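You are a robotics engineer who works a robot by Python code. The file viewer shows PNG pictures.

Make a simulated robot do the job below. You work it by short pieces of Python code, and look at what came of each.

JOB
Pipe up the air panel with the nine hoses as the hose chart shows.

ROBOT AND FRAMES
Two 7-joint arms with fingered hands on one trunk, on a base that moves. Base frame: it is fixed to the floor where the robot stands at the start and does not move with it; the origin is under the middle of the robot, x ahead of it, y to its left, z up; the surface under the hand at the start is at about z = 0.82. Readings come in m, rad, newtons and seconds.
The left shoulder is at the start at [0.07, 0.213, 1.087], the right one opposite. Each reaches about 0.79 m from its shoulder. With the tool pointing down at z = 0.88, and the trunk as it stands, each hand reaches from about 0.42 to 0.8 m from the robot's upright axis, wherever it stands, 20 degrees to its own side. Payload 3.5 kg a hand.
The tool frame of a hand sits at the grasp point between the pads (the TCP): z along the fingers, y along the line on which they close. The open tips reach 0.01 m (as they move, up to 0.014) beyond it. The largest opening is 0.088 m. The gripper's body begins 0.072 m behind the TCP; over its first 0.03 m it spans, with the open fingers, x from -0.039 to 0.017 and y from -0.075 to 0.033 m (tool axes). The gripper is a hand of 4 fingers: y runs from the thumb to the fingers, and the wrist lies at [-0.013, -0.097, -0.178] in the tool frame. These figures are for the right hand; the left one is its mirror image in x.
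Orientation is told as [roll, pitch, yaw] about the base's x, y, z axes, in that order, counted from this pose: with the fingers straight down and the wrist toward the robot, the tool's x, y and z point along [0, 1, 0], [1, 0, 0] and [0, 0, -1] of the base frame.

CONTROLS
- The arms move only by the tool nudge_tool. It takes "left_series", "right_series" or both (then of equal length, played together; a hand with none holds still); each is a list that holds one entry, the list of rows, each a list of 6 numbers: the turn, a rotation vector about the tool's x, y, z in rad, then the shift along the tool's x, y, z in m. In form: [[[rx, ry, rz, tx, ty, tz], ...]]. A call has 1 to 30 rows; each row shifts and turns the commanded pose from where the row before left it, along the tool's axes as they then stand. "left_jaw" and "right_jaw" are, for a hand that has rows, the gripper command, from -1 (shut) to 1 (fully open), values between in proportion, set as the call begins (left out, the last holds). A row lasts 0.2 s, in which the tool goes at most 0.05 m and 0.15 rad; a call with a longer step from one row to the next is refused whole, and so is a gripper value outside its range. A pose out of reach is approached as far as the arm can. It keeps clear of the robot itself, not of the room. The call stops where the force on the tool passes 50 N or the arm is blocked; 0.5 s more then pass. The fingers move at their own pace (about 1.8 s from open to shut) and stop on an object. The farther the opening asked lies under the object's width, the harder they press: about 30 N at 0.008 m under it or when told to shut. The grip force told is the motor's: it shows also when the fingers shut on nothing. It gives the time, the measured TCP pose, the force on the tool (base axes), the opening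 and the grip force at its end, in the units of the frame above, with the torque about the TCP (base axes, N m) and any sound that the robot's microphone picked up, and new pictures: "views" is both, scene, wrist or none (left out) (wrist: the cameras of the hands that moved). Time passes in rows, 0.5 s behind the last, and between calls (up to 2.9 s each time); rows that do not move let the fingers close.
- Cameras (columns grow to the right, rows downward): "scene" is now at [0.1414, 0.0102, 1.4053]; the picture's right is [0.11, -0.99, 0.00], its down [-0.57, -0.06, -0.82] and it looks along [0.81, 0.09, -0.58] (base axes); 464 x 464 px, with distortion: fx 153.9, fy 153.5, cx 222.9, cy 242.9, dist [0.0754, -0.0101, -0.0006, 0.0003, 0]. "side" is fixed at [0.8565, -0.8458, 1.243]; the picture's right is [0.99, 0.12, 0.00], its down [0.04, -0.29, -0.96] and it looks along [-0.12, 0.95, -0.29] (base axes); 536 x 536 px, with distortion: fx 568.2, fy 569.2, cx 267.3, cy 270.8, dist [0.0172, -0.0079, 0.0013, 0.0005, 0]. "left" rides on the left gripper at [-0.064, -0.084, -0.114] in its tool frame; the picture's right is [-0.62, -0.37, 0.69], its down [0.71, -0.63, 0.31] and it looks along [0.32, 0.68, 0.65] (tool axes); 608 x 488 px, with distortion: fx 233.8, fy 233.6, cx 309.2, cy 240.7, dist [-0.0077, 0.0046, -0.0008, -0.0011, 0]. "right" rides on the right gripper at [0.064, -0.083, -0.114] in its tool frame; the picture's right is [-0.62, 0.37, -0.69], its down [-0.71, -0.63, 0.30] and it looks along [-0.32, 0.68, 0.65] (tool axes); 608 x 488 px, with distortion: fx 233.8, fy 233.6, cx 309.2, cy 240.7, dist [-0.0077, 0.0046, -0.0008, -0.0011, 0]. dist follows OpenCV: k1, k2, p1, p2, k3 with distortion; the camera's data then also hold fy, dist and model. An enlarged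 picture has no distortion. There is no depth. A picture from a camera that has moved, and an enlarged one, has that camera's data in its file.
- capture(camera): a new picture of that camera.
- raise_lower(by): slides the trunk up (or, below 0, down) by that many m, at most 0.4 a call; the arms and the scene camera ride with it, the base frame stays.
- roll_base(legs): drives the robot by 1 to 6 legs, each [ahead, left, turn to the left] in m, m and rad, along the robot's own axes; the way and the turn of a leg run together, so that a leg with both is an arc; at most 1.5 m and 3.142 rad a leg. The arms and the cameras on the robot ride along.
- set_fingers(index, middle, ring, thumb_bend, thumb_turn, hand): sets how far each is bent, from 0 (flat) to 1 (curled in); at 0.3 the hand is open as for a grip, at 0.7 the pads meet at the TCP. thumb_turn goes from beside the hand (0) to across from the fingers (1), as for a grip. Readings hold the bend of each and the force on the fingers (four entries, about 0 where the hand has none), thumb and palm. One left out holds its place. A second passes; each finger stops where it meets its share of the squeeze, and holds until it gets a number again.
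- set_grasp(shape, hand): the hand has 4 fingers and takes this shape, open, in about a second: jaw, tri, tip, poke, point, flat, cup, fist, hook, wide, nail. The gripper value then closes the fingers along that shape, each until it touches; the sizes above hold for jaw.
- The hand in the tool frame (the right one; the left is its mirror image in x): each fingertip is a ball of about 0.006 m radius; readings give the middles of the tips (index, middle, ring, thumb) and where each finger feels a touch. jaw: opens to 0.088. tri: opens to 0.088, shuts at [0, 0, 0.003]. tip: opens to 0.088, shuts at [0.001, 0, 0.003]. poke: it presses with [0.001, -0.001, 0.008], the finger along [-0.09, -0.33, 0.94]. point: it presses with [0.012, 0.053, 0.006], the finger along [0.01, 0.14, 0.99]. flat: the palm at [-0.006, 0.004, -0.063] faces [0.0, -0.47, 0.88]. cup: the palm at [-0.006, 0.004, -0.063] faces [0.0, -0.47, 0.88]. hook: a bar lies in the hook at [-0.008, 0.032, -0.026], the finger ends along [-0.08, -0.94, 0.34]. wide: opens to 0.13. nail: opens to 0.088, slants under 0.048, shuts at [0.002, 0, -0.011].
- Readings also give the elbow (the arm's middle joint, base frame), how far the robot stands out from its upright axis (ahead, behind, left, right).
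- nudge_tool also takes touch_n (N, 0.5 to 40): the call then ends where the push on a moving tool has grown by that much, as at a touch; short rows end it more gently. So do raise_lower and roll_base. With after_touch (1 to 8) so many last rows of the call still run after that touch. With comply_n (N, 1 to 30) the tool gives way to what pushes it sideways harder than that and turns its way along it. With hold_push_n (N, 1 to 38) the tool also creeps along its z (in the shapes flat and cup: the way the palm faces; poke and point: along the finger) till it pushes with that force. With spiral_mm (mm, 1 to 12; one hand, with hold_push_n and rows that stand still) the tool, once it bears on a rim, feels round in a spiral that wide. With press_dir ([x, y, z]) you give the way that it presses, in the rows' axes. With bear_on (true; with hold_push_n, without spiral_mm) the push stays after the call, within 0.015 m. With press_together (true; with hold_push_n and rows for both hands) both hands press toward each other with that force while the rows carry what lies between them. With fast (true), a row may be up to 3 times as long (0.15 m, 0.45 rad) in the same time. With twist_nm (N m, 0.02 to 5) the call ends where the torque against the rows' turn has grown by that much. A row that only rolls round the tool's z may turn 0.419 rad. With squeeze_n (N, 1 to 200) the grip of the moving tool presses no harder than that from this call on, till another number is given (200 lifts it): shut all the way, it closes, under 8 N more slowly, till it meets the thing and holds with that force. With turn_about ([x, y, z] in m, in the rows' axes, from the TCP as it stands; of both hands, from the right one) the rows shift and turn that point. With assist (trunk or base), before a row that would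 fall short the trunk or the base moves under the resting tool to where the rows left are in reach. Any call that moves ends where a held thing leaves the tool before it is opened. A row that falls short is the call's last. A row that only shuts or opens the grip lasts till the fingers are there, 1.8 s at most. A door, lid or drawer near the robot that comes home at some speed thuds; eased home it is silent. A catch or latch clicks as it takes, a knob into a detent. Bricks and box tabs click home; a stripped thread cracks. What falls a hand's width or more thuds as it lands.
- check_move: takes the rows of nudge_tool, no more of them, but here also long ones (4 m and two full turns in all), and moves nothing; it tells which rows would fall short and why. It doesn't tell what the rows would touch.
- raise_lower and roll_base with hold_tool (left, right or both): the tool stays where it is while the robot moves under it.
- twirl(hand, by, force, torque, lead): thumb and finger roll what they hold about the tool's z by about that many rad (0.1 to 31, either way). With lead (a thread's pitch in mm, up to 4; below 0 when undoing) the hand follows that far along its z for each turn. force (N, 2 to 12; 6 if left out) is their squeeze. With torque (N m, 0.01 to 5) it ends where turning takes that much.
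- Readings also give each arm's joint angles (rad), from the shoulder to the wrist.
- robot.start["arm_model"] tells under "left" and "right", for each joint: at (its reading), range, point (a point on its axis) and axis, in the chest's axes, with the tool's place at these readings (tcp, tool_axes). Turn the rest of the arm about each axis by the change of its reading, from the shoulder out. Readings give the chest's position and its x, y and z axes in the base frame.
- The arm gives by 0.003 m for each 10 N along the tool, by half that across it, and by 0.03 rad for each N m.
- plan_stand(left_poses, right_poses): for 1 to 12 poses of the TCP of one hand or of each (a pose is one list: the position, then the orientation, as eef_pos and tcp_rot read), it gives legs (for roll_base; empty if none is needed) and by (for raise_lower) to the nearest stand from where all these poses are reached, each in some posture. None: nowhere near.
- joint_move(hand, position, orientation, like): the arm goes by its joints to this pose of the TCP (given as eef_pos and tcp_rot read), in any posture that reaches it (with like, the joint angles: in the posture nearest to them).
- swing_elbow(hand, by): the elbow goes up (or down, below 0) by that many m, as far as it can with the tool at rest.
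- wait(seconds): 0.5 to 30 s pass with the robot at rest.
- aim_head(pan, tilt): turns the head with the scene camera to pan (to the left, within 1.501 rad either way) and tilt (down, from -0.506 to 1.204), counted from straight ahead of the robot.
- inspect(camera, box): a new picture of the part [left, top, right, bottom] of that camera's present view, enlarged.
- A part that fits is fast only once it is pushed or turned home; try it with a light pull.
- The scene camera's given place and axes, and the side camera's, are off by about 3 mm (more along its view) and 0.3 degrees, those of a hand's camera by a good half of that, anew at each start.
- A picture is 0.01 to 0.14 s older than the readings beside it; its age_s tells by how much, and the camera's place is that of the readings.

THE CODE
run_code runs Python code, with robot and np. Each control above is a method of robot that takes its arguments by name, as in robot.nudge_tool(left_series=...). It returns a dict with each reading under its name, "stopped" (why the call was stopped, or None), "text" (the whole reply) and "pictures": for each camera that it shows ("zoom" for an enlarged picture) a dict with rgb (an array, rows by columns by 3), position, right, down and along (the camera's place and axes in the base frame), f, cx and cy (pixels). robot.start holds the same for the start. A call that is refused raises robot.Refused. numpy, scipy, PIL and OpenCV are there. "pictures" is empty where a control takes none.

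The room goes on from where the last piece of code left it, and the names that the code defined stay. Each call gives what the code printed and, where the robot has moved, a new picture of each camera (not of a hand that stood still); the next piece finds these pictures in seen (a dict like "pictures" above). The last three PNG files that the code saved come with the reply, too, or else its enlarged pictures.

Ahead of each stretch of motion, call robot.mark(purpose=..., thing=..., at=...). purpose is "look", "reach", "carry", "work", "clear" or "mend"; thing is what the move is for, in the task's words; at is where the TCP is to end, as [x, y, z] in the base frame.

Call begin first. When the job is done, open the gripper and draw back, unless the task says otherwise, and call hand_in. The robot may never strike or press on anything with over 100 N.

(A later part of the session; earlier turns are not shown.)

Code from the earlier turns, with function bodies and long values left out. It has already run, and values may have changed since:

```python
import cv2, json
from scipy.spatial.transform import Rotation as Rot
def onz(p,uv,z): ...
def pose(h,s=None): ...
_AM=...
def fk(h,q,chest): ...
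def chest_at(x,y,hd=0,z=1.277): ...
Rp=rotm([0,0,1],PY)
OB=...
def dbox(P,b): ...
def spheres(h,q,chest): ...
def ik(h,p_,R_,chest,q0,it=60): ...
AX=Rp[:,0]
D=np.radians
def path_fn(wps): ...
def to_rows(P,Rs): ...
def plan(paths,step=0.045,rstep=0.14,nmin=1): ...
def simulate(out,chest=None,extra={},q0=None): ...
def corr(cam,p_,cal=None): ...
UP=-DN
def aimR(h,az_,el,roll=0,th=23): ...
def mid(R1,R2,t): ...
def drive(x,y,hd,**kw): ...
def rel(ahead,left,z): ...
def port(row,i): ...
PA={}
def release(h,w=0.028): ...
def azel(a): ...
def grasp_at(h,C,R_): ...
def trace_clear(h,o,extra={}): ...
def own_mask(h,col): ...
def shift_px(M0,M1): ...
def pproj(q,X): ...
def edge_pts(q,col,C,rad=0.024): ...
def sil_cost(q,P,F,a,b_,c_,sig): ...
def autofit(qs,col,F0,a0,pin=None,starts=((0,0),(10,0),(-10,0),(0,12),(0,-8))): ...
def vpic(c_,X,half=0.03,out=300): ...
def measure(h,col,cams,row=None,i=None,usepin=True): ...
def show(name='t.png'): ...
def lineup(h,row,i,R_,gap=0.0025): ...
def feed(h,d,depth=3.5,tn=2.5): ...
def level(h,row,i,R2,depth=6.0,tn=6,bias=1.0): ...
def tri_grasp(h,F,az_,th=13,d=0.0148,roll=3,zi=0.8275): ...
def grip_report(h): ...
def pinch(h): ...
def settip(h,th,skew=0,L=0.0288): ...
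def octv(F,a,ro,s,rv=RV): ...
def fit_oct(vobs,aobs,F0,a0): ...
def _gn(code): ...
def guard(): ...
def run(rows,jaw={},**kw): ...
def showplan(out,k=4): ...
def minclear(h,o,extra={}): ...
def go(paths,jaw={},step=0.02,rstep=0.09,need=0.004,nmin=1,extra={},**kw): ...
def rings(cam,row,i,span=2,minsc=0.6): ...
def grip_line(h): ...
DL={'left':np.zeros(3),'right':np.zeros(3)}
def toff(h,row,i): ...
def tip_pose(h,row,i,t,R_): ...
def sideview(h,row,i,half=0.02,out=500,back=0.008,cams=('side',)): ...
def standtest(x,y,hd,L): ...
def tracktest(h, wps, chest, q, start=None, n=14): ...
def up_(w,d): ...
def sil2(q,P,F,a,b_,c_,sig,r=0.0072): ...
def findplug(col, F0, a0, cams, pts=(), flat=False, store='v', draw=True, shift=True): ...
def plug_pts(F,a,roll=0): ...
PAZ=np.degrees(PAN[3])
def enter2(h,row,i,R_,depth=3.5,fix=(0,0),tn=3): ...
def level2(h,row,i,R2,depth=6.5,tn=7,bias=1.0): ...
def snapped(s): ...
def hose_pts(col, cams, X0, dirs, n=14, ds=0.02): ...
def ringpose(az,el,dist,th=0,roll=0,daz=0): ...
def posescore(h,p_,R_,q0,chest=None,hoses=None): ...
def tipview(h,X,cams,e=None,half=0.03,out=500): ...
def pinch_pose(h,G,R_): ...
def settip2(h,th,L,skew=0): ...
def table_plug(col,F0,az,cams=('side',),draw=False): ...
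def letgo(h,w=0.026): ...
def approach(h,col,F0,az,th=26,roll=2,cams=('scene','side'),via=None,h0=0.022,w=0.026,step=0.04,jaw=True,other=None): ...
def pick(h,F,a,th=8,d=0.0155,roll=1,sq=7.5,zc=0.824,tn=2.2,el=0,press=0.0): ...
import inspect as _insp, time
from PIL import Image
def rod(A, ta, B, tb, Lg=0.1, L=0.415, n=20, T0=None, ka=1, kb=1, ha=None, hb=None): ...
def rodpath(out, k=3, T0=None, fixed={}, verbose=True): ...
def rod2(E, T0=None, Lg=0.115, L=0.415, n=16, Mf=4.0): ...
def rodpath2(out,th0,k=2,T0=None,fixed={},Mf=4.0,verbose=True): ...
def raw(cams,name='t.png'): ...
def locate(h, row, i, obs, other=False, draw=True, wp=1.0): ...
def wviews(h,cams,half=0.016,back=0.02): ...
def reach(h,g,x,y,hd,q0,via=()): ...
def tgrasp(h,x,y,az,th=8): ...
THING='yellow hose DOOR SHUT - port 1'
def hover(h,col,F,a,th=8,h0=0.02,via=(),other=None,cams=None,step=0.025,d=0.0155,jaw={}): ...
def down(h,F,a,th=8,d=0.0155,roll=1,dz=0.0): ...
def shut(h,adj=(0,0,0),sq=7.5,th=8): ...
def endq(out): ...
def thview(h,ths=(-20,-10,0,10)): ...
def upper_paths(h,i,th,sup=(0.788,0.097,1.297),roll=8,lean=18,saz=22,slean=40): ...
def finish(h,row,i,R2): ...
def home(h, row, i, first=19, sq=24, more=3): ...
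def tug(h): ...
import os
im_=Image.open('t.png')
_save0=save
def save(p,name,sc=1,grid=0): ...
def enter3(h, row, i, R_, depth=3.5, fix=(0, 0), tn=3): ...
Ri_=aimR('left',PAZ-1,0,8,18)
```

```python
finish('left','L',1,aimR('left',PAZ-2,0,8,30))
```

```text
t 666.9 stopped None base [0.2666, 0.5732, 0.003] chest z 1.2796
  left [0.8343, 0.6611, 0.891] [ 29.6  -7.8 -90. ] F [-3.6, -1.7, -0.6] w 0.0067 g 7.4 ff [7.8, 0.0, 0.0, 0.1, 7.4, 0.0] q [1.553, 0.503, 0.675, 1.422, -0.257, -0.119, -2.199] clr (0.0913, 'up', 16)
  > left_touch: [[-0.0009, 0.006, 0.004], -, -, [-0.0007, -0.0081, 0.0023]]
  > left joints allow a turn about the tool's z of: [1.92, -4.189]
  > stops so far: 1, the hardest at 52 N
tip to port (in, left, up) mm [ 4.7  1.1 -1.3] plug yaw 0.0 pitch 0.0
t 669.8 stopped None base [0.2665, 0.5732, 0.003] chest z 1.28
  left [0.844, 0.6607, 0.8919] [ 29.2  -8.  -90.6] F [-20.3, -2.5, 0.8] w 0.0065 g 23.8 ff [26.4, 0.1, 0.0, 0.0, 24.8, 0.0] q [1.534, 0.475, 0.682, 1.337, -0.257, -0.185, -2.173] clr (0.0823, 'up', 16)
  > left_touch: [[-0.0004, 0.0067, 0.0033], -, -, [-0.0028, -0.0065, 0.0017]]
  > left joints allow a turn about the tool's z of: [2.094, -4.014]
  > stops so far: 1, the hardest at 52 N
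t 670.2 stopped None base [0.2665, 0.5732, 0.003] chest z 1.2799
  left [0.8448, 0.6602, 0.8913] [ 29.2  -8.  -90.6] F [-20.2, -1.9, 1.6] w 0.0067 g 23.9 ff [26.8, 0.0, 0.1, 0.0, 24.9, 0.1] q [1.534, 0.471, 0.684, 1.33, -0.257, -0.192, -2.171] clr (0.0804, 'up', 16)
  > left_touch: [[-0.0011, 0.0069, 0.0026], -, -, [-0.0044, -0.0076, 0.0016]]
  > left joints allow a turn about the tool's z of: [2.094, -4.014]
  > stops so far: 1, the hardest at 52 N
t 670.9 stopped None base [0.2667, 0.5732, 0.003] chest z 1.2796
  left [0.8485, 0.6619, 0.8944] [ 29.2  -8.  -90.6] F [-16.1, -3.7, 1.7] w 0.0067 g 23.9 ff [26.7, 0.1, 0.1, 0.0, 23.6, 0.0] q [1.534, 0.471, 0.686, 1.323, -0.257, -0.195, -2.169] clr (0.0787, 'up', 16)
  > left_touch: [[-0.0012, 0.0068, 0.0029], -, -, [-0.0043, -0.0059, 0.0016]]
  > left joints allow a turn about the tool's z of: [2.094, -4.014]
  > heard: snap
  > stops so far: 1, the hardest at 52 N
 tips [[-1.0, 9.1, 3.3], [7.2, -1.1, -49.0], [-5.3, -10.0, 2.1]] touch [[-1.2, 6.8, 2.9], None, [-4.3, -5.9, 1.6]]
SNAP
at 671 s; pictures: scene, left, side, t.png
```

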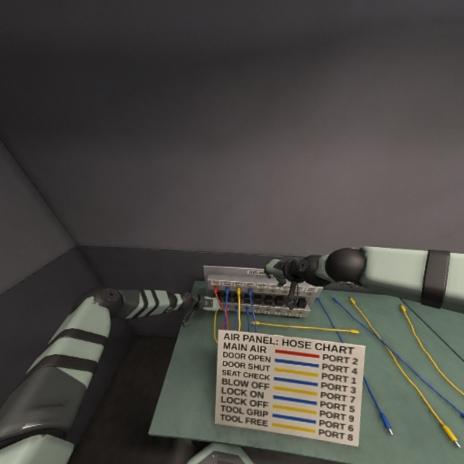

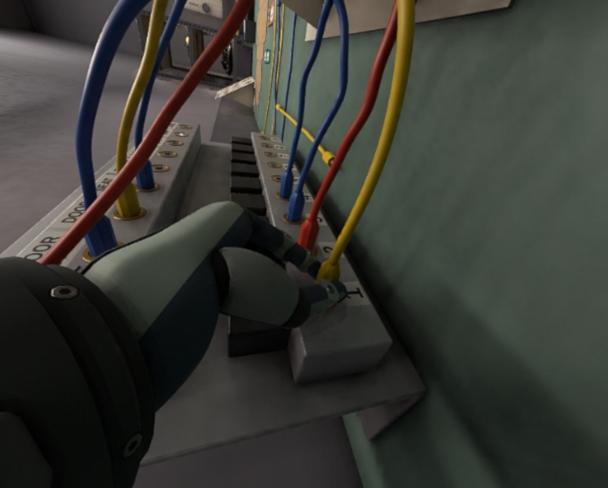

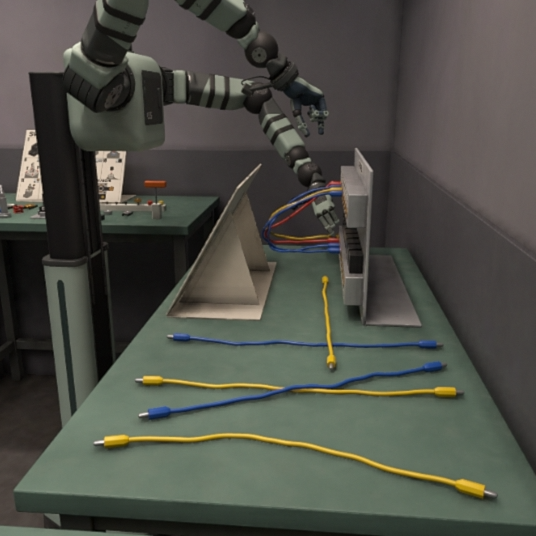

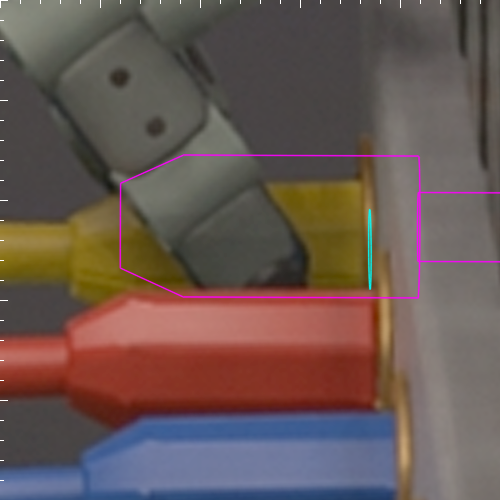

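```python
tug('left')
robot.mark(purpose='clear',thing=THING,at=[0.80,0.75,1.17])
release('left',0.028)
def mkout(wps,n=12):
    P,Rs=path_fn(wps)(np.linspace(0,1,n)); return P,Rs
for Mf in (7,10,14):
  for j,k in ((5,6),(6,8),(8,9)):
    yl=port('L',j)[1]
    w=[(np.array([0.80,yl+0.09,1.16]),aimR('left',20,0,8,40)),(np.array([0.815,port('U',k)[1]+0.02,1.10]),aimR('left',0,0,8,28)),pinch_pose('left',port('U',k)-AX*0.034-UP*0.012,aimR('left',PAZ,0,8,16))]
    print(Mf,j,k,end=' '); rodpath2({'left':mkout(w)},(0,0),k=2,Mf=Mf,fixed={'right':('L',j)},verbose='last')
```

```text
t 672.5 stopped None base [0.2668, 0.5732, 0.003] chest z 1.2797
  left [0.8457, 0.6615, 0.8942] [ 30.3  -7.8 -89.8] F [6.1, -1.0, -1.4] w 0.0065 g 15.1 ff [14.4, 0.1, 0.1, 0.1, 14.3, 0.0] q [1.557, 0.49, 0.67, 1.398, -0.267, -0.126, -2.189] clr (0.0842, 'up', 16)
  > left_touch: [[-0.0006, 0.0067, 0.0033], -, -, [-0.0018, -0.0072, 0.0029]]
  > left joints allow a turn about the tool's z of: [1.92, -4.189]
  > stops so far: 1, the hardest at 52 N
pull N 6.1
t 676.0 stopped None base [0.2666, 0.5732, 0.003] chest z 1.2798
  left [0.8468, 0.6622, 0.8977] [ 30.3  -7.8 -89.7] F [-0.3, 0.4, 0.3] w 0.0291 g 0.0 ff [0.1, 0.0, 0.0, 0.0, 0.0, 0.0] q [1.566, 0.49, 0.668, 1.395, -0.262, -0.134, -2.182] clr (0.0852, 'up', 16)
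  > left_mean force: [0.44, -0.06, 0.0]
  > right_mean force: [0.01, -0.18, 0.09]
  > left joints allow a turn about the tool's z of: [1.92, -4.189]
  > stops so far: 1, the hardest at 52 N
7 5 6 11 l (4.1, 16.2) th -0 ky 4 kp -1| mid [0.67  0.406 0.898] xmin 0.670 zmin 0.858 clear 0.030 low
7 6 8 11 l (4.2, 16.8) th -1 ky 3 kp -4| mid [0.682 0.326 0.889] xmin 0.682 zmin 0.860 clear 0.023 g1
7 8 9 11 l (4.1, 16.3) th -0 ky 4 kp -1| mid [0.674 0.256 0.898] xmin 0.674 zmin 0.858 clear 0.011 g1
10 5 6 11 l (4.1, 16.1) th -0 ky 4 kp -1| mid [0.67  0.406 0.899] xmin 0.670 zmin 0.858 clear 0.030 low
10 6 8 11 l (4.1, 16.5) th -1 ky 3 kp -4| mid [0.682 0.327 0.889] xmin 0.682 zmin 0.860 clear 0.023 g1
10 8 9 11 l (4.1, 16.1) th -0 ky 4 kp -1| mid [0.674 0.256 0.898] xmin 0.674 zmin 0.858 clear 0.011 g1
14 5 6 11 l (4.1, 16.0) th -0 ky 4 kp -1| mid [0.67  0.406 0.899] xmin 0.670 zmin 0.858 clear 0.030 low
14 6 8 11 l (4.1, 16.3) th -0 ky 3 kp -4| mid [0.682 0.327 0.889] xmin 0.682 zmin 0.860 clear 0.023 g1
14 8 9 11 l (4.1, 16.1) th -0 ky 4 kp -1| mid [0.674 0.256 0.899] xmin 0.674 zmin 0.858 clear 0.011 g1
at 676 s; pictures: scene, right, left, side
```

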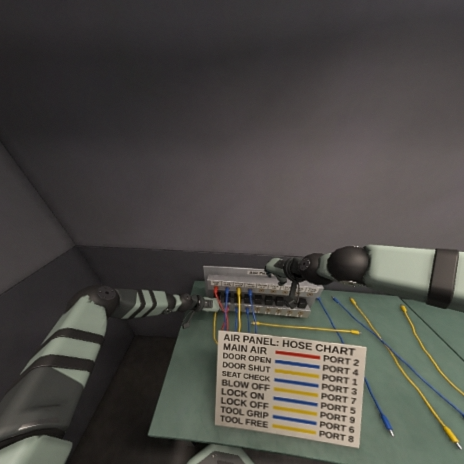

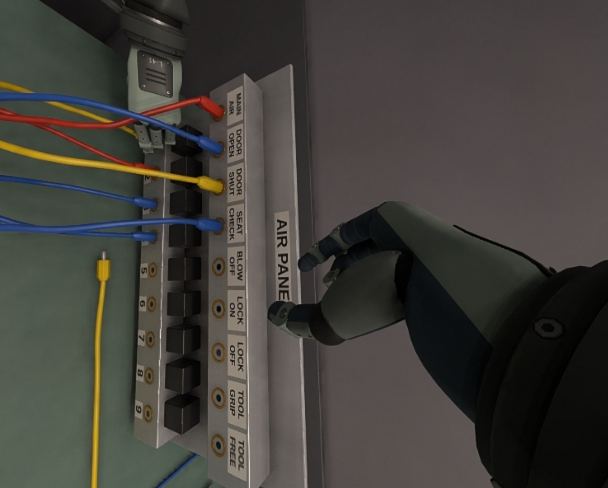

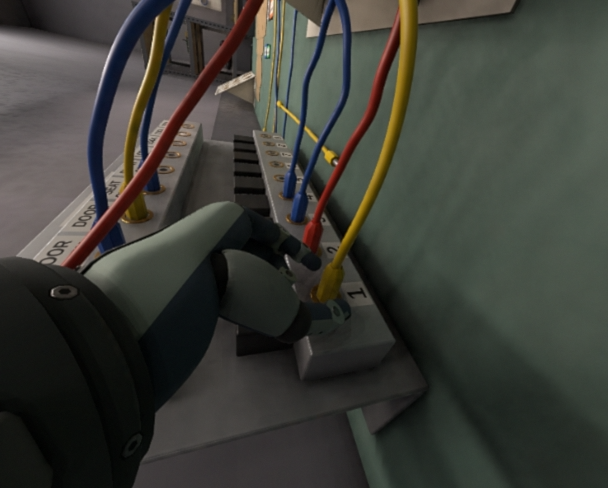

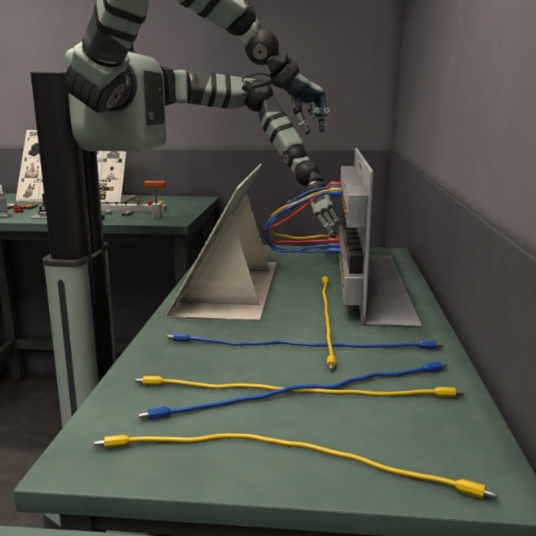

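```python
qs=corr('side',robot.capture(camera='side')['pictures']['side'])
LO={}
for n_,col,uf,ur in (('B2n','b',(174,337),(189,338)),('B2f','b',(436,344),(419,344)),('B3n','b',(148,414),(171,411)),('B3f','b',(441,366),(425,368)),('Y4n','y',(143,380),(162,381)),('Y4f','y',(456,392),(434,392)),('Y5n','y',(106,442),(130,440)),('Y5f','y',(483,491),(456,485))):
    Pf=onz(qs,uf,0.827); Pr=onz(qs,ur,0.827); az_=azel((Pf-Pr)/np.linalg.norm(Pf-Pr))[0]; print(n_,Pf.round(3),az_,end=' '); LO[n_]=table_plug(col,Pf,az_,cams=('side',))
```

```text
B2n [0.567 0.09  0.827] 177.7  plug F [0.5673 0.0886 0.827 ] az,el (-179.9, -0.0) cam shifts [] cost -112
B2f [1.039 0.118 0.827] 7.4  plug F [1.0376 0.1143 0.827 ] az,el (2.4, -0.0) cam shifts [] cost -116
B3n [ 0.607 -0.175  0.827] -158.5  plug F [ 0.608  -0.1751  0.827 ] az,el (-156.3, -0.0) cam shifts [] cost -162
B3f [1.033 0.029 0.827] 21.9  plug F [1.0305 0.0302 0.827 ] az,el (27.4, -0.0) cam shifts [] cost -105
Y4n [ 0.566 -0.079  0.827] -179.3  plug F [ 0.5684 -0.0814  0.827 ] az,el (-174.5, -0.0) cam shifts [] cost -116
Y4f [ 1.041 -0.057  0.827] 7.5  plug F [ 1.0389 -0.0593  0.827 ] az,el (2.7, -0.0) cam shifts [] cost -91
Y5n [ 0.576 -0.246  0.827] -164.6  plug F [ 0.5748 -0.2476  0.827 ] az,el (-162.6, 0.0) cam shifts [] cost -121
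Y5f [ 1.028 -0.284  0.827] -13.5  plug F [ 1.0286 -0.2858  0.827 ] az,el (-20.2, -0.0) cam shifts [] cost -102
at 676 s; pictures: 1640_zoom.png, 1642_zoom.png, 1644_zoom.png
```

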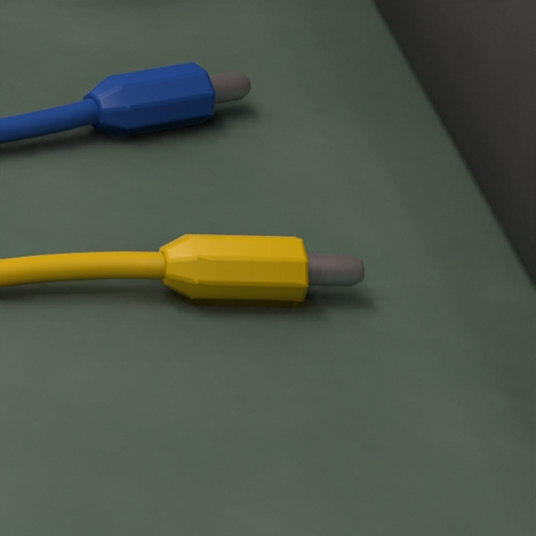

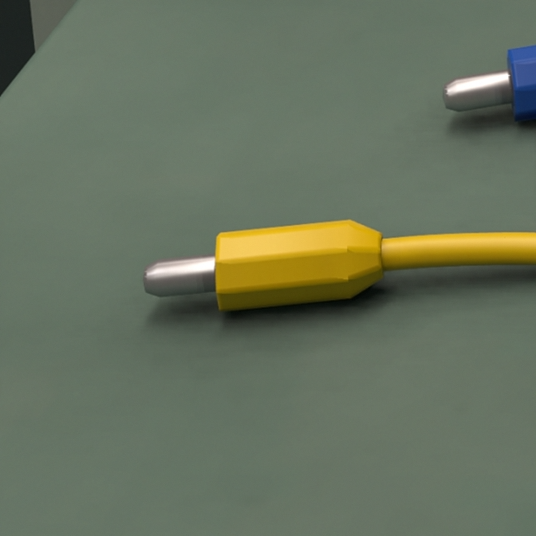

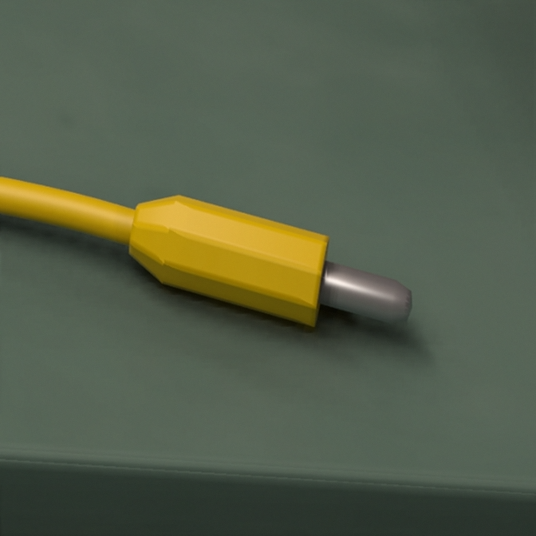

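```python
def score(h,g,x,y,hd,q0,z=1.277):
    ch=chest_at(x,y,D(hd),z); q=np.array(q0); cur=fk(h,q,ch)[:2]; rng=_AM[h]['rng']; cm=(9,); em=0
    for w,n in ((up_(g,0.15),6),(g,3)):
        P,Rs=path_fn([cur,w])(np.linspace(0,1,n))
        for p_,R_ in zip(P[1:],Rs[1:]): q,e=ik(h,p_,R_,ch,q)
        em=max(em,e); sp=spheres(h,q,ch)
        for nme,b in OB.items():
            if nme!='table':
                d=dbox(sp[:,:3],b)-sp[:,3]; cm=min(cm,(round(float(d.min()),3),nme,int(d.argmin())))
        cur=w
    return em,cm,float(np.minimum(q-rng[:,0],rng[:,1]-q).min()),q
def fmt(r): return 'e%.0f c%.0f%s%d m%.2f'%(r[0]*1000,r[1][0]*1000,r[1][1][:2],r[1][2],r[2])
def gof(h,n_): F,a=LO[n_]; return tgrasp(h,F[0],F[1],azel(a)[0])
qL0=np.array([2.66,0.41,0.52,2.02,0.63,0.04,-0.55]); qR0=np.array([2.29,0.47,1.0,1.89,0.82,0.14,-0.84])
t0=time.time()
for nm in ('B3','Y4','Y5'):
    print(nm)
    for x,y,hd in [(x,y,hd) for x in (0.34,0.40) for y in (-0.02,0.08,0.18) for hd in (-25,-40,-55)]:
        if np.hypot(x-0.55,y+0.29)<0.31: continue
        a_=score('left',gof('left',nm+'f'),x,y,hd,qL0)
        if a_[0]>0.002 or a_[1][0]<0.015: continue
        b_=score('right',gof('right',nm+'n'),x,y,hd,qR0); print('  ',(x,y,hd),fmt(a_),'|',fmt(b_),b_[3].round(2))
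print(time.time()-t0)
```

```text
B3
Y4
   (0.34, -0.02, -25) e0 c70wa17 m0.27 | e146 c287ch14 m0.10 [ 1.34 -0.09  0.99  1.78  1.36  0.32  1.37]
   (0.34, -0.02, -40) e0 c59pl9 m0.88 | e180 c326ch19 m0.13 [ 1.16 -0.13  1.12  1.55  1.33  0.51  0.88]
   (0.34, -0.02, -55) e0 c67pl10 m1.08 | e212 c261ch19 m0.16 [ 0.6  -0.16  1.38  1.37  1.3   1.39  0.32]
   (0.34, 0.08, -40) e0 c41pl9 m0.68 | e92 c222ch14 m0.10 [ 1.43 -0.3   0.87  1.67  1.35  0.3   1.2 ]
   (0.34, 0.08, -55) e0 c47pl9 m1.00 | e109 c250ch14 m0.05 [ 1.24 -0.35  0.99  1.47  1.39  0.57  0.84]
   (0.34, 0.18, -55) e0 c27pl9 m0.73 | e85 c224ch14 m0.10 [ 1.28 -0.19  1.02  1.46  1.36  0.64  0.66]
   (0.4, 0.08, -25) e0 c24pl8 m0.64 | e66 c176ch14 m0.09 [ 1.43 -0.23  0.77  1.94  1.38  0.2   1.67]
   (0.4, 0.08, -40) e0 c36pl9 m1.03 | e92 c216ch14 m0.12 [ 1.43 -0.28  0.81  1.85  1.35  0.31  1.38]
   (0.4, 0.08, -55) e0 c49pl9 m1.13 | e109 c246ch14 m0.08 [ 1.33 -0.32  0.89  1.72  1.38  0.51  1.06]
   (0.4, 0.18, -55) e0 c35pl9 m1.15 | e80 c217ch14 m0.10 [ 1.37 -0.14  0.91  1.71  1.36  0.6   0.87]
Y5
1.826875925064087
at 676 s; pictures: none, as the robot has not moved
```

```python
def legok(x,y): return min(np.hypot(x-a,y-b) for a,b in ((0.55,-0.29),(0.47,-0.39),(0.52,0.77)))>0.305
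def standmap(h,g,q0,xs,ys,hds,top=8,z=1.277):
    L=[]
    for x in xs:
        for y in ys:
            if not legok(x,y): continue
            for hd in hds:
                r=score(h,g,x,y,hd,q0,z); L.append((min(r[1][0]*10,r[2],0.5)-r[0]*100,(x,y,hd),r))
    L.sort(key=lambda t:-t[0])
    for v,k,r in L[:top]: print('  ',k,fmt(r))
for n_ in ('B3f','Y4f','Y5f','B2f'):
    print('left',n_); standmap('left',gof('left',n_),qL0,(0.28,0.34,0.40),(-0.14,-0.07,0.0,0.08),(0,-15,-30,-45,-60),top=5)
for n_ in ('B3n','Y4n','Y5n','B2n'):
    print('right',n_); standmap('right',gof('right',n_),qR0,(0.12,0.2,0.28,0.36),(0,0.1,0.2,0.3,0.4),(0,-15,-30,-45),top=6)
for n_ in ('B3f','Y4f','Y5f','B2f'):
    print('right',n_); standmap('right',gof('right',n_),qR0,(0.28,0.34,0.40),(-0.07,0.0,0.08,0.2),(-15,0,15,30),top=4)
for n_ in ('Y4n','B2n'):
    print('left',n_); standmap('left',gof('left',n_),qL0,(0.1,0.16,0.22),(-0.5,-0.4,-0.3,-0.2),(0,15,30,45,60),top=4)
```

```text
left B3f
   (0.28, -0.07, -30) e0 c32pl14 m0.50
   (0.28, -0.07, -45) e0 c29pl14 m0.81
   (0.28, 0.0, -30) e0 c28pl14 m0.50
   (0.28, -0.14, -30) e0 c45pl14 m0.26
   (0.28, 0.0, -45) e0 c22pl13 m0.88
left Y4f
   (0.4, 0.0, -45) e0 c52pl9 m1.15
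   (0.34, 0.0, -45) e0 c57pl9 m0.95
   (0.4, 0.08, -60) e0 c50pl9 m1.08
   (0.28, 0.0, -60) e0 c70wa17 m0.52
   (0.34, 0.0, -30) e0 c62pl10 m0.55
left Y5f
   (0.4, 0.0, -60) e0 c53wa16 m0.91
   (0.4, 0.08, -60) e0 c53wa16 m0.39
   (0.4, 0.0, -45) e0 c53wa16 m0.36
   (0.34, 0.0, -60) e3 c53wa16 m0.18
   (0.28, -0.14, -60) e23 c53wa16 m0.32
left B2f
   (0.4, 0.08, -45) e0 c-20pl11 m1.12
   (0.4, 0.08, -30) e0 c-29pl11 m1.16
   (0.4, 0.0, -30) e0 c-39pl11 m1.14
   (0.4, 0.0, -45) e0 c-40pl11 m0.09
   (0.4, 0.0, -60) e0 c-40pl11 m0.10
right B3n
   (0.28, 0.4, -15) e0 c224ch14 m0.70
   (0.2, 0.3, 0) e0 c214ch14 m0.52
   (0.36, 0.4, -15) e0 c236ch16 m0.77
   (0.12, 0.3, 0) e0 c208ch14 m0.54
   (0.2, 0.4, 0) e0 c217ch14 m0.74
   (0.2, 0.4, -15) e0 c212ch14 m0.67
right Y4n
   (0.28, 0.4, 0) e0 c117ch14 m0.45
   (0.2, 0.4, 0) e0 c113ch14 m0.44
   (0.12, 0.4, 0) e0 c110ch14 m0.40
   (0.36, 0.4, 0) e0 c125ch14 m0.40
   (0.36, 0.4, -15) e0 c118ch14 m0.37
   (0.12, 0.4, -15) e0 c102ch14 m0.35
right Y5n
   (0.28, 0.3, -15) e0 c295ch14 m0.57
   (0.36, 0.4, -30) e0 c298ch14 m0.79
   (0.2, 0.3, -15) e0 c286ch14 m0.55
   (0.28, 0.4, -15) e0 c292ch14 m0.79
   (0.2, 0.3, 0) e0 c290ch14 m0.62
   (0.36, 0.4, -15) e0 c292ch0 m0.89
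right B2n
   (0.28, 0.4, -15) e0 c-13ch16 m0.26
   (0.36, 0.4, -30) e0 c-13ch16 m0.17
   (0.2, 0.4, 0) e0 c-13ch16 m0.30
   (0.28, 0.3, -15) e0 c-13ch16 m0.09
   (0.2, 0.3, 0) e0 c-13ch16 m0.23
   (0.28, 0.4, 0) e0 c-13ch16 m0.28
right B3f
   (0.4, 0.08, 30) e0 c35wa16 m0.62
   (0.4, 0.0, 30) e0 c35wa16 m0.75
   (0.4, 0.2, 30) e0 c35wa16 m0.41
   (0.4, 0.08, 15) e3 c35wa16 m0.21
right Y4f
   (0.4, 0.0, 30) e0 c67wa17 m0.96
   (0.4, 0.08, 30) e0 c67wa17 m0.87
   (0.4, 0.08, 15) e0 c67wa17 m0.77
   (0.34, 0.08, 30) e0 c67wa17 m0.50
right Y5f
   (0.4, 0.0, 15) e0 c80wa23 m0.90
   (0.4, 0.08, 30) e0 c80wa23 m0.57
   (0.4, 0.08, 15) e0 c80wa23 m0.49
   (0.34, 0.0, 30) e0 c80wa23 m0.54
right B2f
   (0.4, 0.2, 30) e0 c55fo28 m0.93
   (0.34, 0.2, 30) e0 c55fo28 m0.63
   (0.34, 0.08, 30) e0 c55fo28 m0.56
   (0.4, 0.0, 30) e0 c55fo28 m0.92
left Y4n
   (0.16, -0.5, 0) e0 c234ch29 m0.49
   (0.1, -0.5, 0) e0 c234ch29 m0.45
   (0.16, -0.4, 0) e0 c234ch29 m0.41
   (0.16, -0.5, 15) e0 c234ch29 m0.39
left B2n
   (0.16, -0.4, 0) e0 c69ch29 m0.58
   (0.16, -0.5, 0) e0 c69ch29 m0.69
   (0.1, -0.4, 0) e0 c69ch29 m0.55
   (0.16, -0.4, 15) e0 c69ch29 m0.49
at 676 s; pictures: none, as the robot has not moved
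```

```python
gN=gof('right','B3n')
for st in ((0.26,0.33,-8),(0.24,0.28,-10),(0.22,0.25,-10),(0.26,0.30,-15)):
    r=score('right',gN,*st,qR0); print(st,fmt(r),end=' -> ')
    W2=(np.array([0.68,-0.30,0.95]),aimR('right',240,22,3,8)); ch_=chest_at(st[0],st[1],D(st[2])); q=r[3]
    q=tracktest('right',[up_(gN,0.04),W2],ch_,q,n=6)
    L=[]; A_=(0.27,-0.08,-25)
    for t in np.linspace(0,1,11):
        b=np.array(st)*(1-t)+np.array(A_)*t; q,e=ik('right',*W2,chest_at(b[0],b[1],D(b[2])),q); L.append('%.0f/%.2f'%(e*1000,np.minimum(q-_AM['right']['rng'][:,0],_AM['right']['rng'][:,1]-q).min()))
    print('     ',' '.join(L))
for F_,az_ in (((1.03,0.03),27),((1.0,0.01),35),((0.97,-0.01),42)):
    print(F_,[fmt(score('left',tgrasp('left',*F_,az_),*A_,qL0)) for A_ in ((0.27,-0.08,-25),(0.27,-0.05,-30),(0.3,-0.03,-25),(0.24,-0.05,-20))])
```

```text
(0.26, 0.33, -8) e0 c220ch14 m0.55 ->    right [39ta28 e0 m0.46] [88ta28 e0 m0.52] [ 2.    0.83  0.2   1.47  0.55  0.47 -0.73]
      0/0.92 0/0.80 0/0.66 0/0.52 0/0.39 0/0.27 0/0.16 0/0.08 0/0.09 0/0.07 28/0.07
(0.24, 0.28, -10) e0 c213ch14 m0.44 ->    right [39ta28 e0 m0.36] [88ta28 e0 m0.41] [ 1.95  0.65  0.28  1.5   0.68  0.48 -0.55]
      0/0.79 0/0.68 0/0.57 0/0.46 0/0.35 0/0.26 0/0.17 0/0.10 0/0.04 0/0.05 25/0.05
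(0.22, 0.25, -10) e0 c209ch14 m0.39 ->    right [39ta28 e0 m0.31] [88ta28 e0 m0.36] [ 1.92  0.55  0.32  1.48  0.75  0.45 -0.45]
      0/0.72 0/0.62 0/0.52 0/0.43 0/0.34 0/0.25 0/0.18 0/0.12 0/0.06 0/0.06 23/0.06
(0.26, 0.3, -15) e0 c216ch14 m0.46 ->    right [40ta28 e0 m0.38] [88ta28 e0 m0.44] [ 1.92  0.59  0.31  1.46  0.63  0.45 -0.61]
      0/0.83 0/0.72 0/0.61 0/0.49 0/0.38 0/0.27 0/0.18 0/0.11 0/0.04 0/0.05 25/0.05
(1.03, 0.03) ['e11 c50pl14 m0.37', 'e0 c36pl14 m0.26', 'e0 c27pl13 m0.61', 'e49 c49ch7 m0.33']
(1.0, 0.01) ['e0 c67pl14 m0.74', 'e0 c62pl14 m0.87', 'e0 c57pl13 m0.95', 'e15 c60ch6 m0.30']
(0.97, -0.01) ['e0 c102pl14 m1.00', 'e0 c99pl13 m1.06', 'e0 c91pl12 m0.92', 'e0 c79ch7 m0.60']
at 676 s; pictures: none, as the robot has not moved
```

```python
st=(0.25,0.30,-10); r=score('right',gN,*st,qR0); ch_=chest_at(st[0],st[1],D(st[2]))
for W,azw in (((0.69,-0.34,0.95),250),((0.69,-0.34,0.95),260),((0.66,-0.34,0.95),252)):
  W2=(np.array(W),aimR('right',azw,22,3,8)); q1=tracktest('right',[up_(gN,0.04),W2],ch_,r[3],n=6)
  for A_ in ((0.26,0.0,-25),(0.25,-0.02,-20),(0.26,0.03,-30)):
    L=[]; q=q1
    for t in np.linspace(0,1,7):
        b=np.array(st)*(1-t)+np.array(A_)*t; q,e=ik('right',*W2,chest_at(b[0],b[1],D(b[2])),q); L.append('%.0f/%.2f'%(e*1000,np.minimum(q-_AM['right']['rng'][:,0],_AM['right']['rng'][:,1]-q).min()))
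    print('     ',W,azw,A_,' '.join(L[-3:]),'| left',fmt(score('left',tgrasp('left',0.975,-0.01,40),*A_,qL0)))
```

```text
right [39ta28 e0 m0.39] [88ta28 e0 m0.50] [ 1.98  0.77  0.13  1.39  0.31  0.38 -0.9 ]
      (0.69, -0.34, 0.95) 250 (0.26, 0.0, -25) 0/0.54 0/0.39 0/0.26 | left e0 c89ch7 m0.80
      (0.69, -0.34, 0.95) 250 (0.25, -0.02, -20) 0/0.49 0/0.33 0/0.20 | left e0 c70ch6 m0.57
      (0.69, -0.34, 0.95) 250 (0.26, 0.03, -30) 0/0.62 0/0.49 0/0.34 | left e0 c94pl13 m0.86
   right [39ta28 e0 m0.39] [88ta28 e0 m0.53] [ 2.02  0.8   0.02  1.42  0.09  0.35 -1.09]
      (0.69, -0.34, 0.95) 260 (0.26, 0.0, -25) 0/0.73 0/0.58 0/0.42 | left e0 c89ch7 m0.80
      (0.69, -0.34, 0.95) 260 (0.25, -0.02, -20) 0/0.69 0/0.51 0/0.34 | left e0 c70ch6 m0.57
      (0.69, -0.34, 0.95) 260 (0.26, 0.03, -30) 0/0.71 0/0.56 0/0.41 | left e0 c94pl13 m0.86
   right [39ta28 e0 m0.39] [88ta28 e0 m0.50] [ 2.07  0.84  0.04  1.51  0.23  0.45 -0.99]
      (0.66, -0.34, 0.95) 252 (0.26, 0.0, -25) 0/0.53 0/0.35 0/0.21 | left e0 c89ch7 m0.80
      (0.66, -0.34, 0.95) 252 (0.25, -0.02, -20) 0/0.47 0/0.28 0/0.14 | left e0 c70ch6 m0.57
      (0.66, -0.34, 0.95) 252 (0.26, 0.03, -30) 0/0.63 0/0.47 0/0.34 | left e0 c94pl13 m0.86
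at 676 s; pictures: none, as the robot has not moved
```

```python
pl_,Rl_=pose('left')
wl=(rel(0.54,0.19,1.18),aimR('left',62,0,3,15)); wr=(rel(0.48,-0.30,1.17),aimR('right',-105,0,2,12))
paths={'left':[(pl_+[-0.014,0.004,0.022],Rl_),(np.array([0.818,0.715,0.95]),aimR('left',3,0,9,25)),(np.array([0.812,0.74,1.04]),aimR('left',14,0,9,21)),(np.array([0.81,0.755,1.12]),aimR('left',38,0,6,17)),wl],'right':[wr]}
rows,out=plan(paths,step=0.03,rstep=0.12); simulate(out); trace_clear('left',out['left'])
s=go(paths,step=0.03,rstep=0.12)
THING='blue hose LOCK ON - port 5'
robot.mark(purpose='reach',thing=THING,at=gN[0].tolist())
s=drive(0.25,0.30,-10)
```

```text
sim left n 19 err 0.0001 clear (0.0102, 'sol', 25) limit margin 0.44 q [ 2.52  0.63  0.72  1.97  0.72  0.05 -0.87]
 sim right n 19 err 0.0002 clear (0.1143, 'plate', 29) limit margin 0.28 q [ 2.69  0.59  0.53  2.13  1.06  0.09 -0.14]
 arm-arm 0.256
left 10so25 16so25 26so25 35up23 32up25 29up25 33up25 36up29 35up29 40up29 49up29 59pl29 60pl29 63pl29 68pl29 76pl29 84pl29 92pl28 96pl28 98pl28
t 681.0 stopped None base [0.2666, 0.5732, 0.003] chest z 1.2798
  left [0.8011, 0.7645, 1.1747] [ 14.6  -3.  -28.5] F [0.5, -0.7, -0.9] w 0.0291 g 0.1 ff [0.0, 0.1, 0.0, 0.0, 0.0, 0.1] q [2.55, 0.635, 0.688, 2.009, 0.698, 0.058, -0.866] clr (0.2651, 'chart', 16)
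  right [0.7492, 0.2763, 1.1639] [-12.   -2.1 -14.9] F [-0.4, -0.3, 0.5] w 0.0282 g 0.1 ff [0.1, 0.0, 0.0, 0.1, 0.1, 0.0] q [2.69, 0.579, 0.52, 2.149, 1.04, 0.106, -0.124] clr (0.2135, 'chart', 16)
  > left joints allow a turn about the tool's z of: [3.142, -2.094]
  > right joints allow a turn about the tool's z of: [2.094, -4.014]
  > stops so far: 1, the hardest at 52 N
  off plan mm [-4.9 -0.3 -5.3] deg 0.6
  off plan mm [ 1.7  1.7 -6.1] deg 0.1
t 683.6 stopped None base [0.2483, 0.3007, -0.17] chest z 1.2796
  left [0.8088, 0.3932, 1.177] [ 14.8  -3.  -38.6] F [0.5, -0.7, 0.1] w 0.0291 g 0.0 ff [0.0, 0.0, 0.0, 0.0, 0.1, 0.0] q [2.55, 0.634, 0.688, 2.009, 0.698, 0.058, -0.866] clr (0.2257, 'chart', 16)
  right [0.6719, -0.08, 1.1636] [-12.   -2.2 -24.9] F [0.5, 0.0, 0.1] w 0.0282 g 0.0 ff [0.0, 0.1, 0.1, 0.1, 0.0, 0.1] q [2.688, 0.578, 0.518, 2.15, 1.042, 0.108, -0.124] clr (0.3019, 'chart', 16)
  > stops so far: 1, the hardest at 52 N
at 684 s; pictures: scene, right, left, side
```

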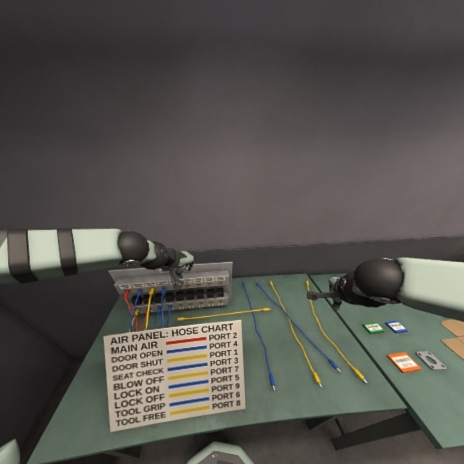

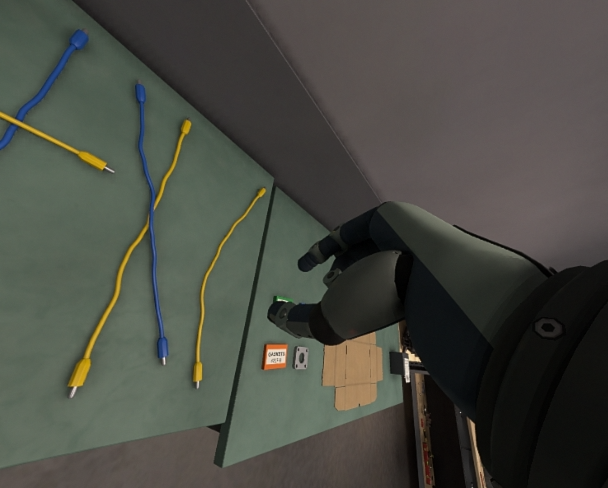

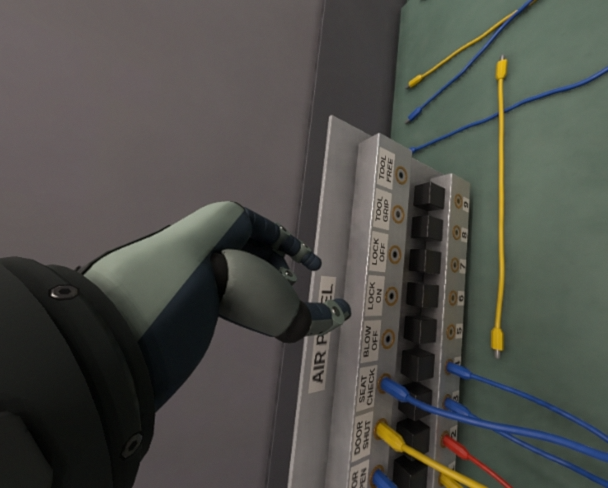

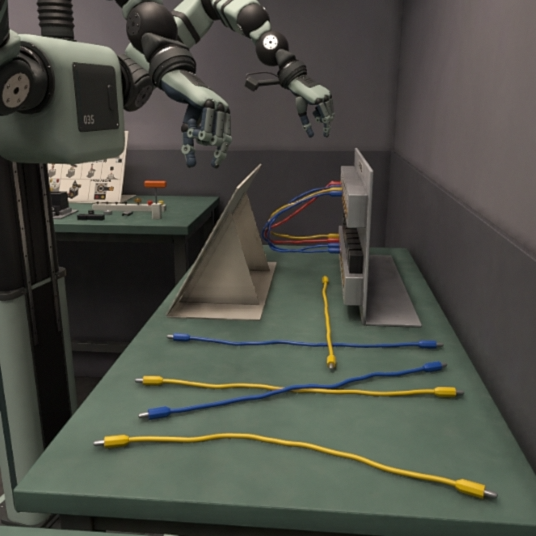

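```python
F,a=table_plug('b',LO['B3n'][0],azel(LO['B3n'][1])[0],cams=('right','side','scene'))
F,a=hover('right','b',F,a,step=0.035)
```

```text
plug F [ 0.6065 -0.1789  0.827 ] az,el (-155.1, 0.0) cam shifts [ 2.6 -1.4 -1.8  0.9] cost -363
t 686.5 stopped None base [0.2483, 0.3007, -0.17] chest z 1.2787
  right [0.6217, -0.1698, 0.8529] [ -7.9  -0.9 -65. ] F [-0.2, 0.1, -0.4] w 0.0282 g 0.1 ff [0.1, 0.1, 0.0, 0.0, 0.0, 0.0] q [1.73, 0.518, 0.382, 1.684, 0.908, 0.482, 0.548] clr (0.1716, 'table', 16)
  > right joints allow a turn about the tool's z of: [1.222, -4.887]
  > stops so far: 1, the hardest at 52 N
  off plan mm [0.8 2.3 1.9] deg 0.2
 plug F [ 0.6074 -0.176   0.8279] az,el (-156.8, 1.0) cam shifts [0.7 0.3] cost -131
at 687 s; pictures: scene, right, side, t.png
```

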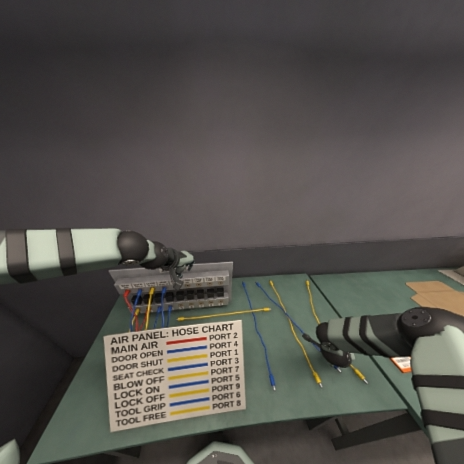

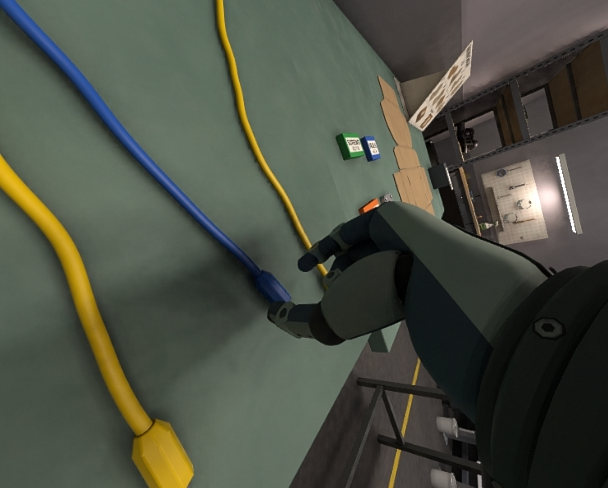

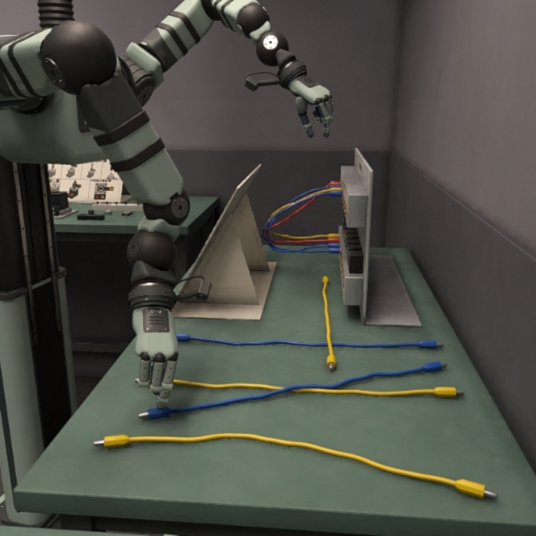

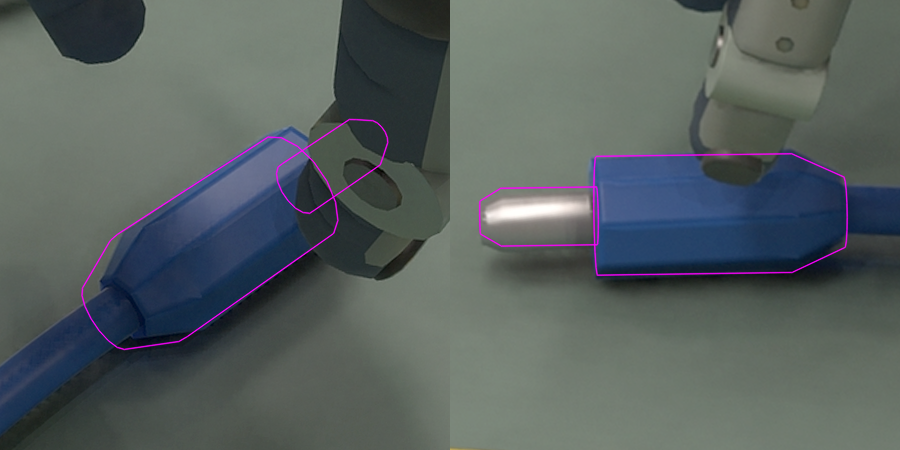

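```python
F,a=findplug('b',F+a*0.002,a,['right','side'],pts=[('right',np.array([123,310]),-0.0298)],flat=True,draw=False)
down('right',F,a,dz=0.0003)
```

```text
plug F [ 0.6059 -0.1774  0.827 ] az,el (-154.7, 0.0) cam shifts [ 2.6 -0.5] cost -141
t 688.6 stopped None base [0.2483, 0.3007, -0.17] chest z 1.2787
  right [0.619, -0.1708, 0.8304] [ -7.9  -0.9 -65. ] F [-0.6, 0.2, 0.3] w 0.0282 g 0.0 ff [0.1, 0.0, 0.0, 0.0, 0.5, 0.1] q [1.66, 0.501, 0.38, 1.625, 0.871, 0.492, 0.545] clr (0.1498, 'table', 16)
  > right_touch: [-, -, -, [0.0025, -0.0231, 0.0104]]
  > right joints allow a turn about the tool's z of: [1.222, -3.316]
  > stops so far: 1, the hardest at 52 N
  off plan mm [-1.2 -0.2  0.1] deg 0.3
  tips z [0.8285 0.8268] axis z 0.8273 fk-read [-1.7  0.6  2.3]
at 689 s; pictures: scene, right, side, t.png
```

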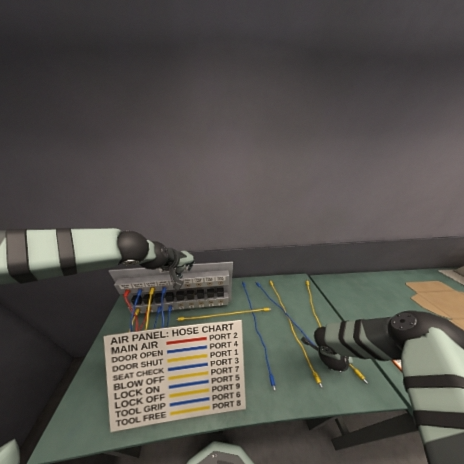

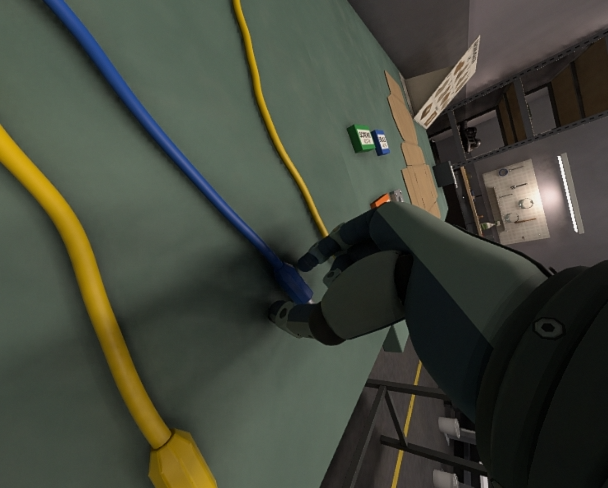

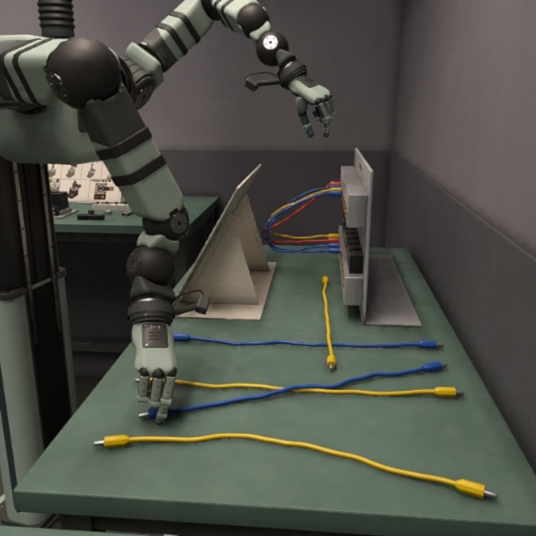

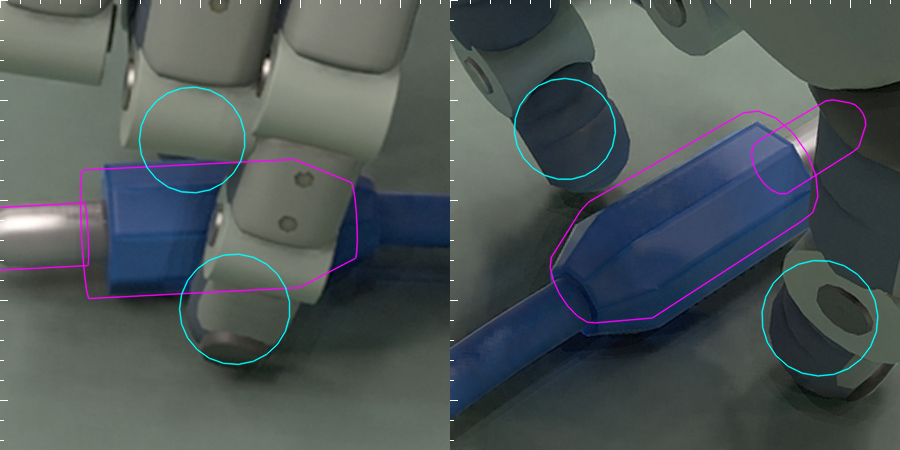

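```python
shut('right',adj=(1.4,0.65,0.5))
```

```text
t 689.9 stopped None base [0.2483, 0.3007, -0.17] chest z 1.2787
  right [0.6201, -0.1696, 0.831] [ -7.9  -0.9 -65. ] F [0.7, 0.2, 0.1] w 0.0089 g 7.3 ff [3.6, 0.0, 0.0, 0.0, 3.5, 0.0] q [1.66, 0.497, 0.382, 1.62, 0.873, 0.487, 0.545] clr (0.1502, 'table', 16)
  > left_mean force: [-0.03, -0.08, 0.0]
  > right_mean force: [0.11, 0.29, 0.14]
  > right_touch: [[0.0004, 0.0066, 0.0024], -, -, [-0.0003, -0.0069, 0.0028]]
  > right joints allow a turn about the tool's z of: [1.222, -3.316]
  > stops so far: 1, the hardest at 52 N
 tips [[0.7, 11.3, 3.5], [-7.2, -3.0, -40.2], [0.0, -12.0, 2.8]] touch [[0.4, 6.6, 2.4], None, [-0.3, -6.9, 2.8]]
  tips z [0.8276 0.828 ]
at 690 s; pictures: scene, right, side, t.png
```

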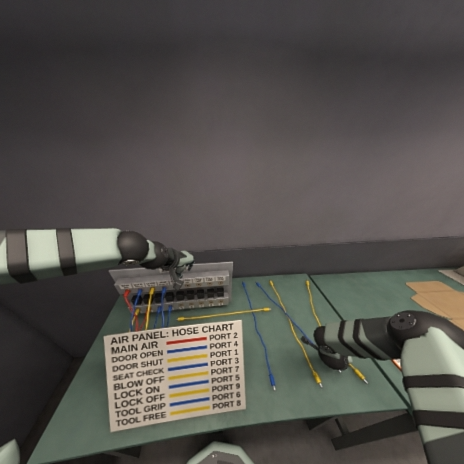

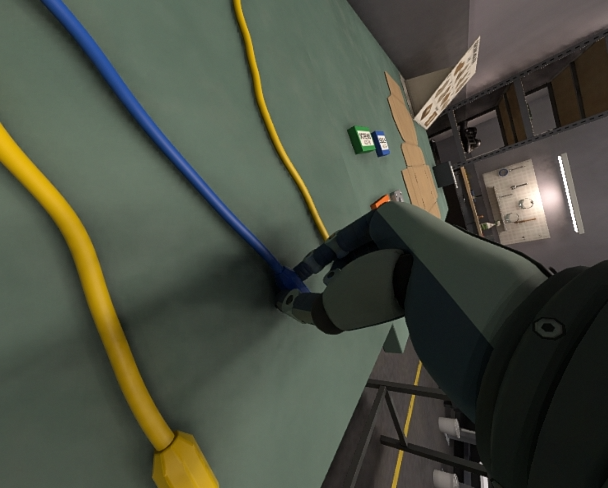

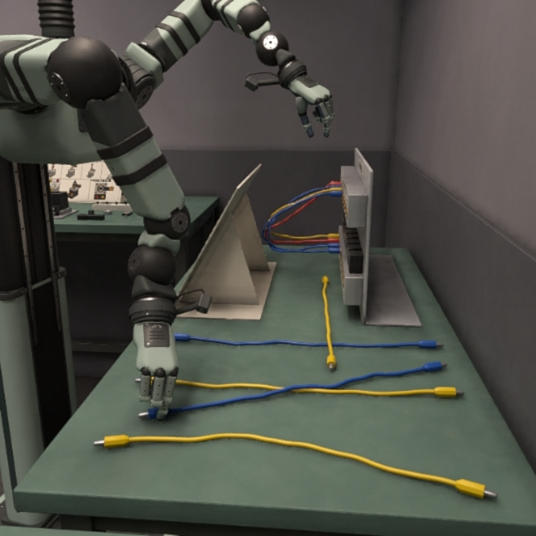

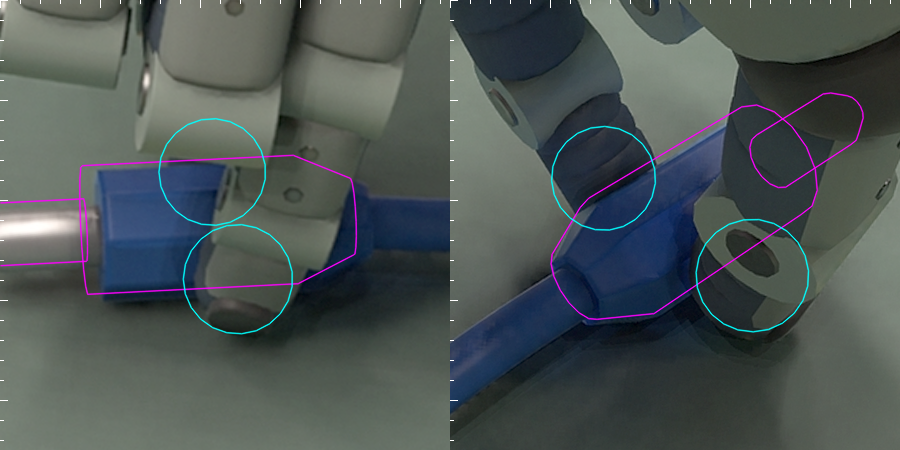

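```python
r=robot.capture(camera='right'); print(r.get('time'),r.get('right_finger forces'),r.get('right_grip_force')); print(r['text'][:300])
```

```text
None None None
taken
at 690 s; pictures: none, as the robot has not moved
```

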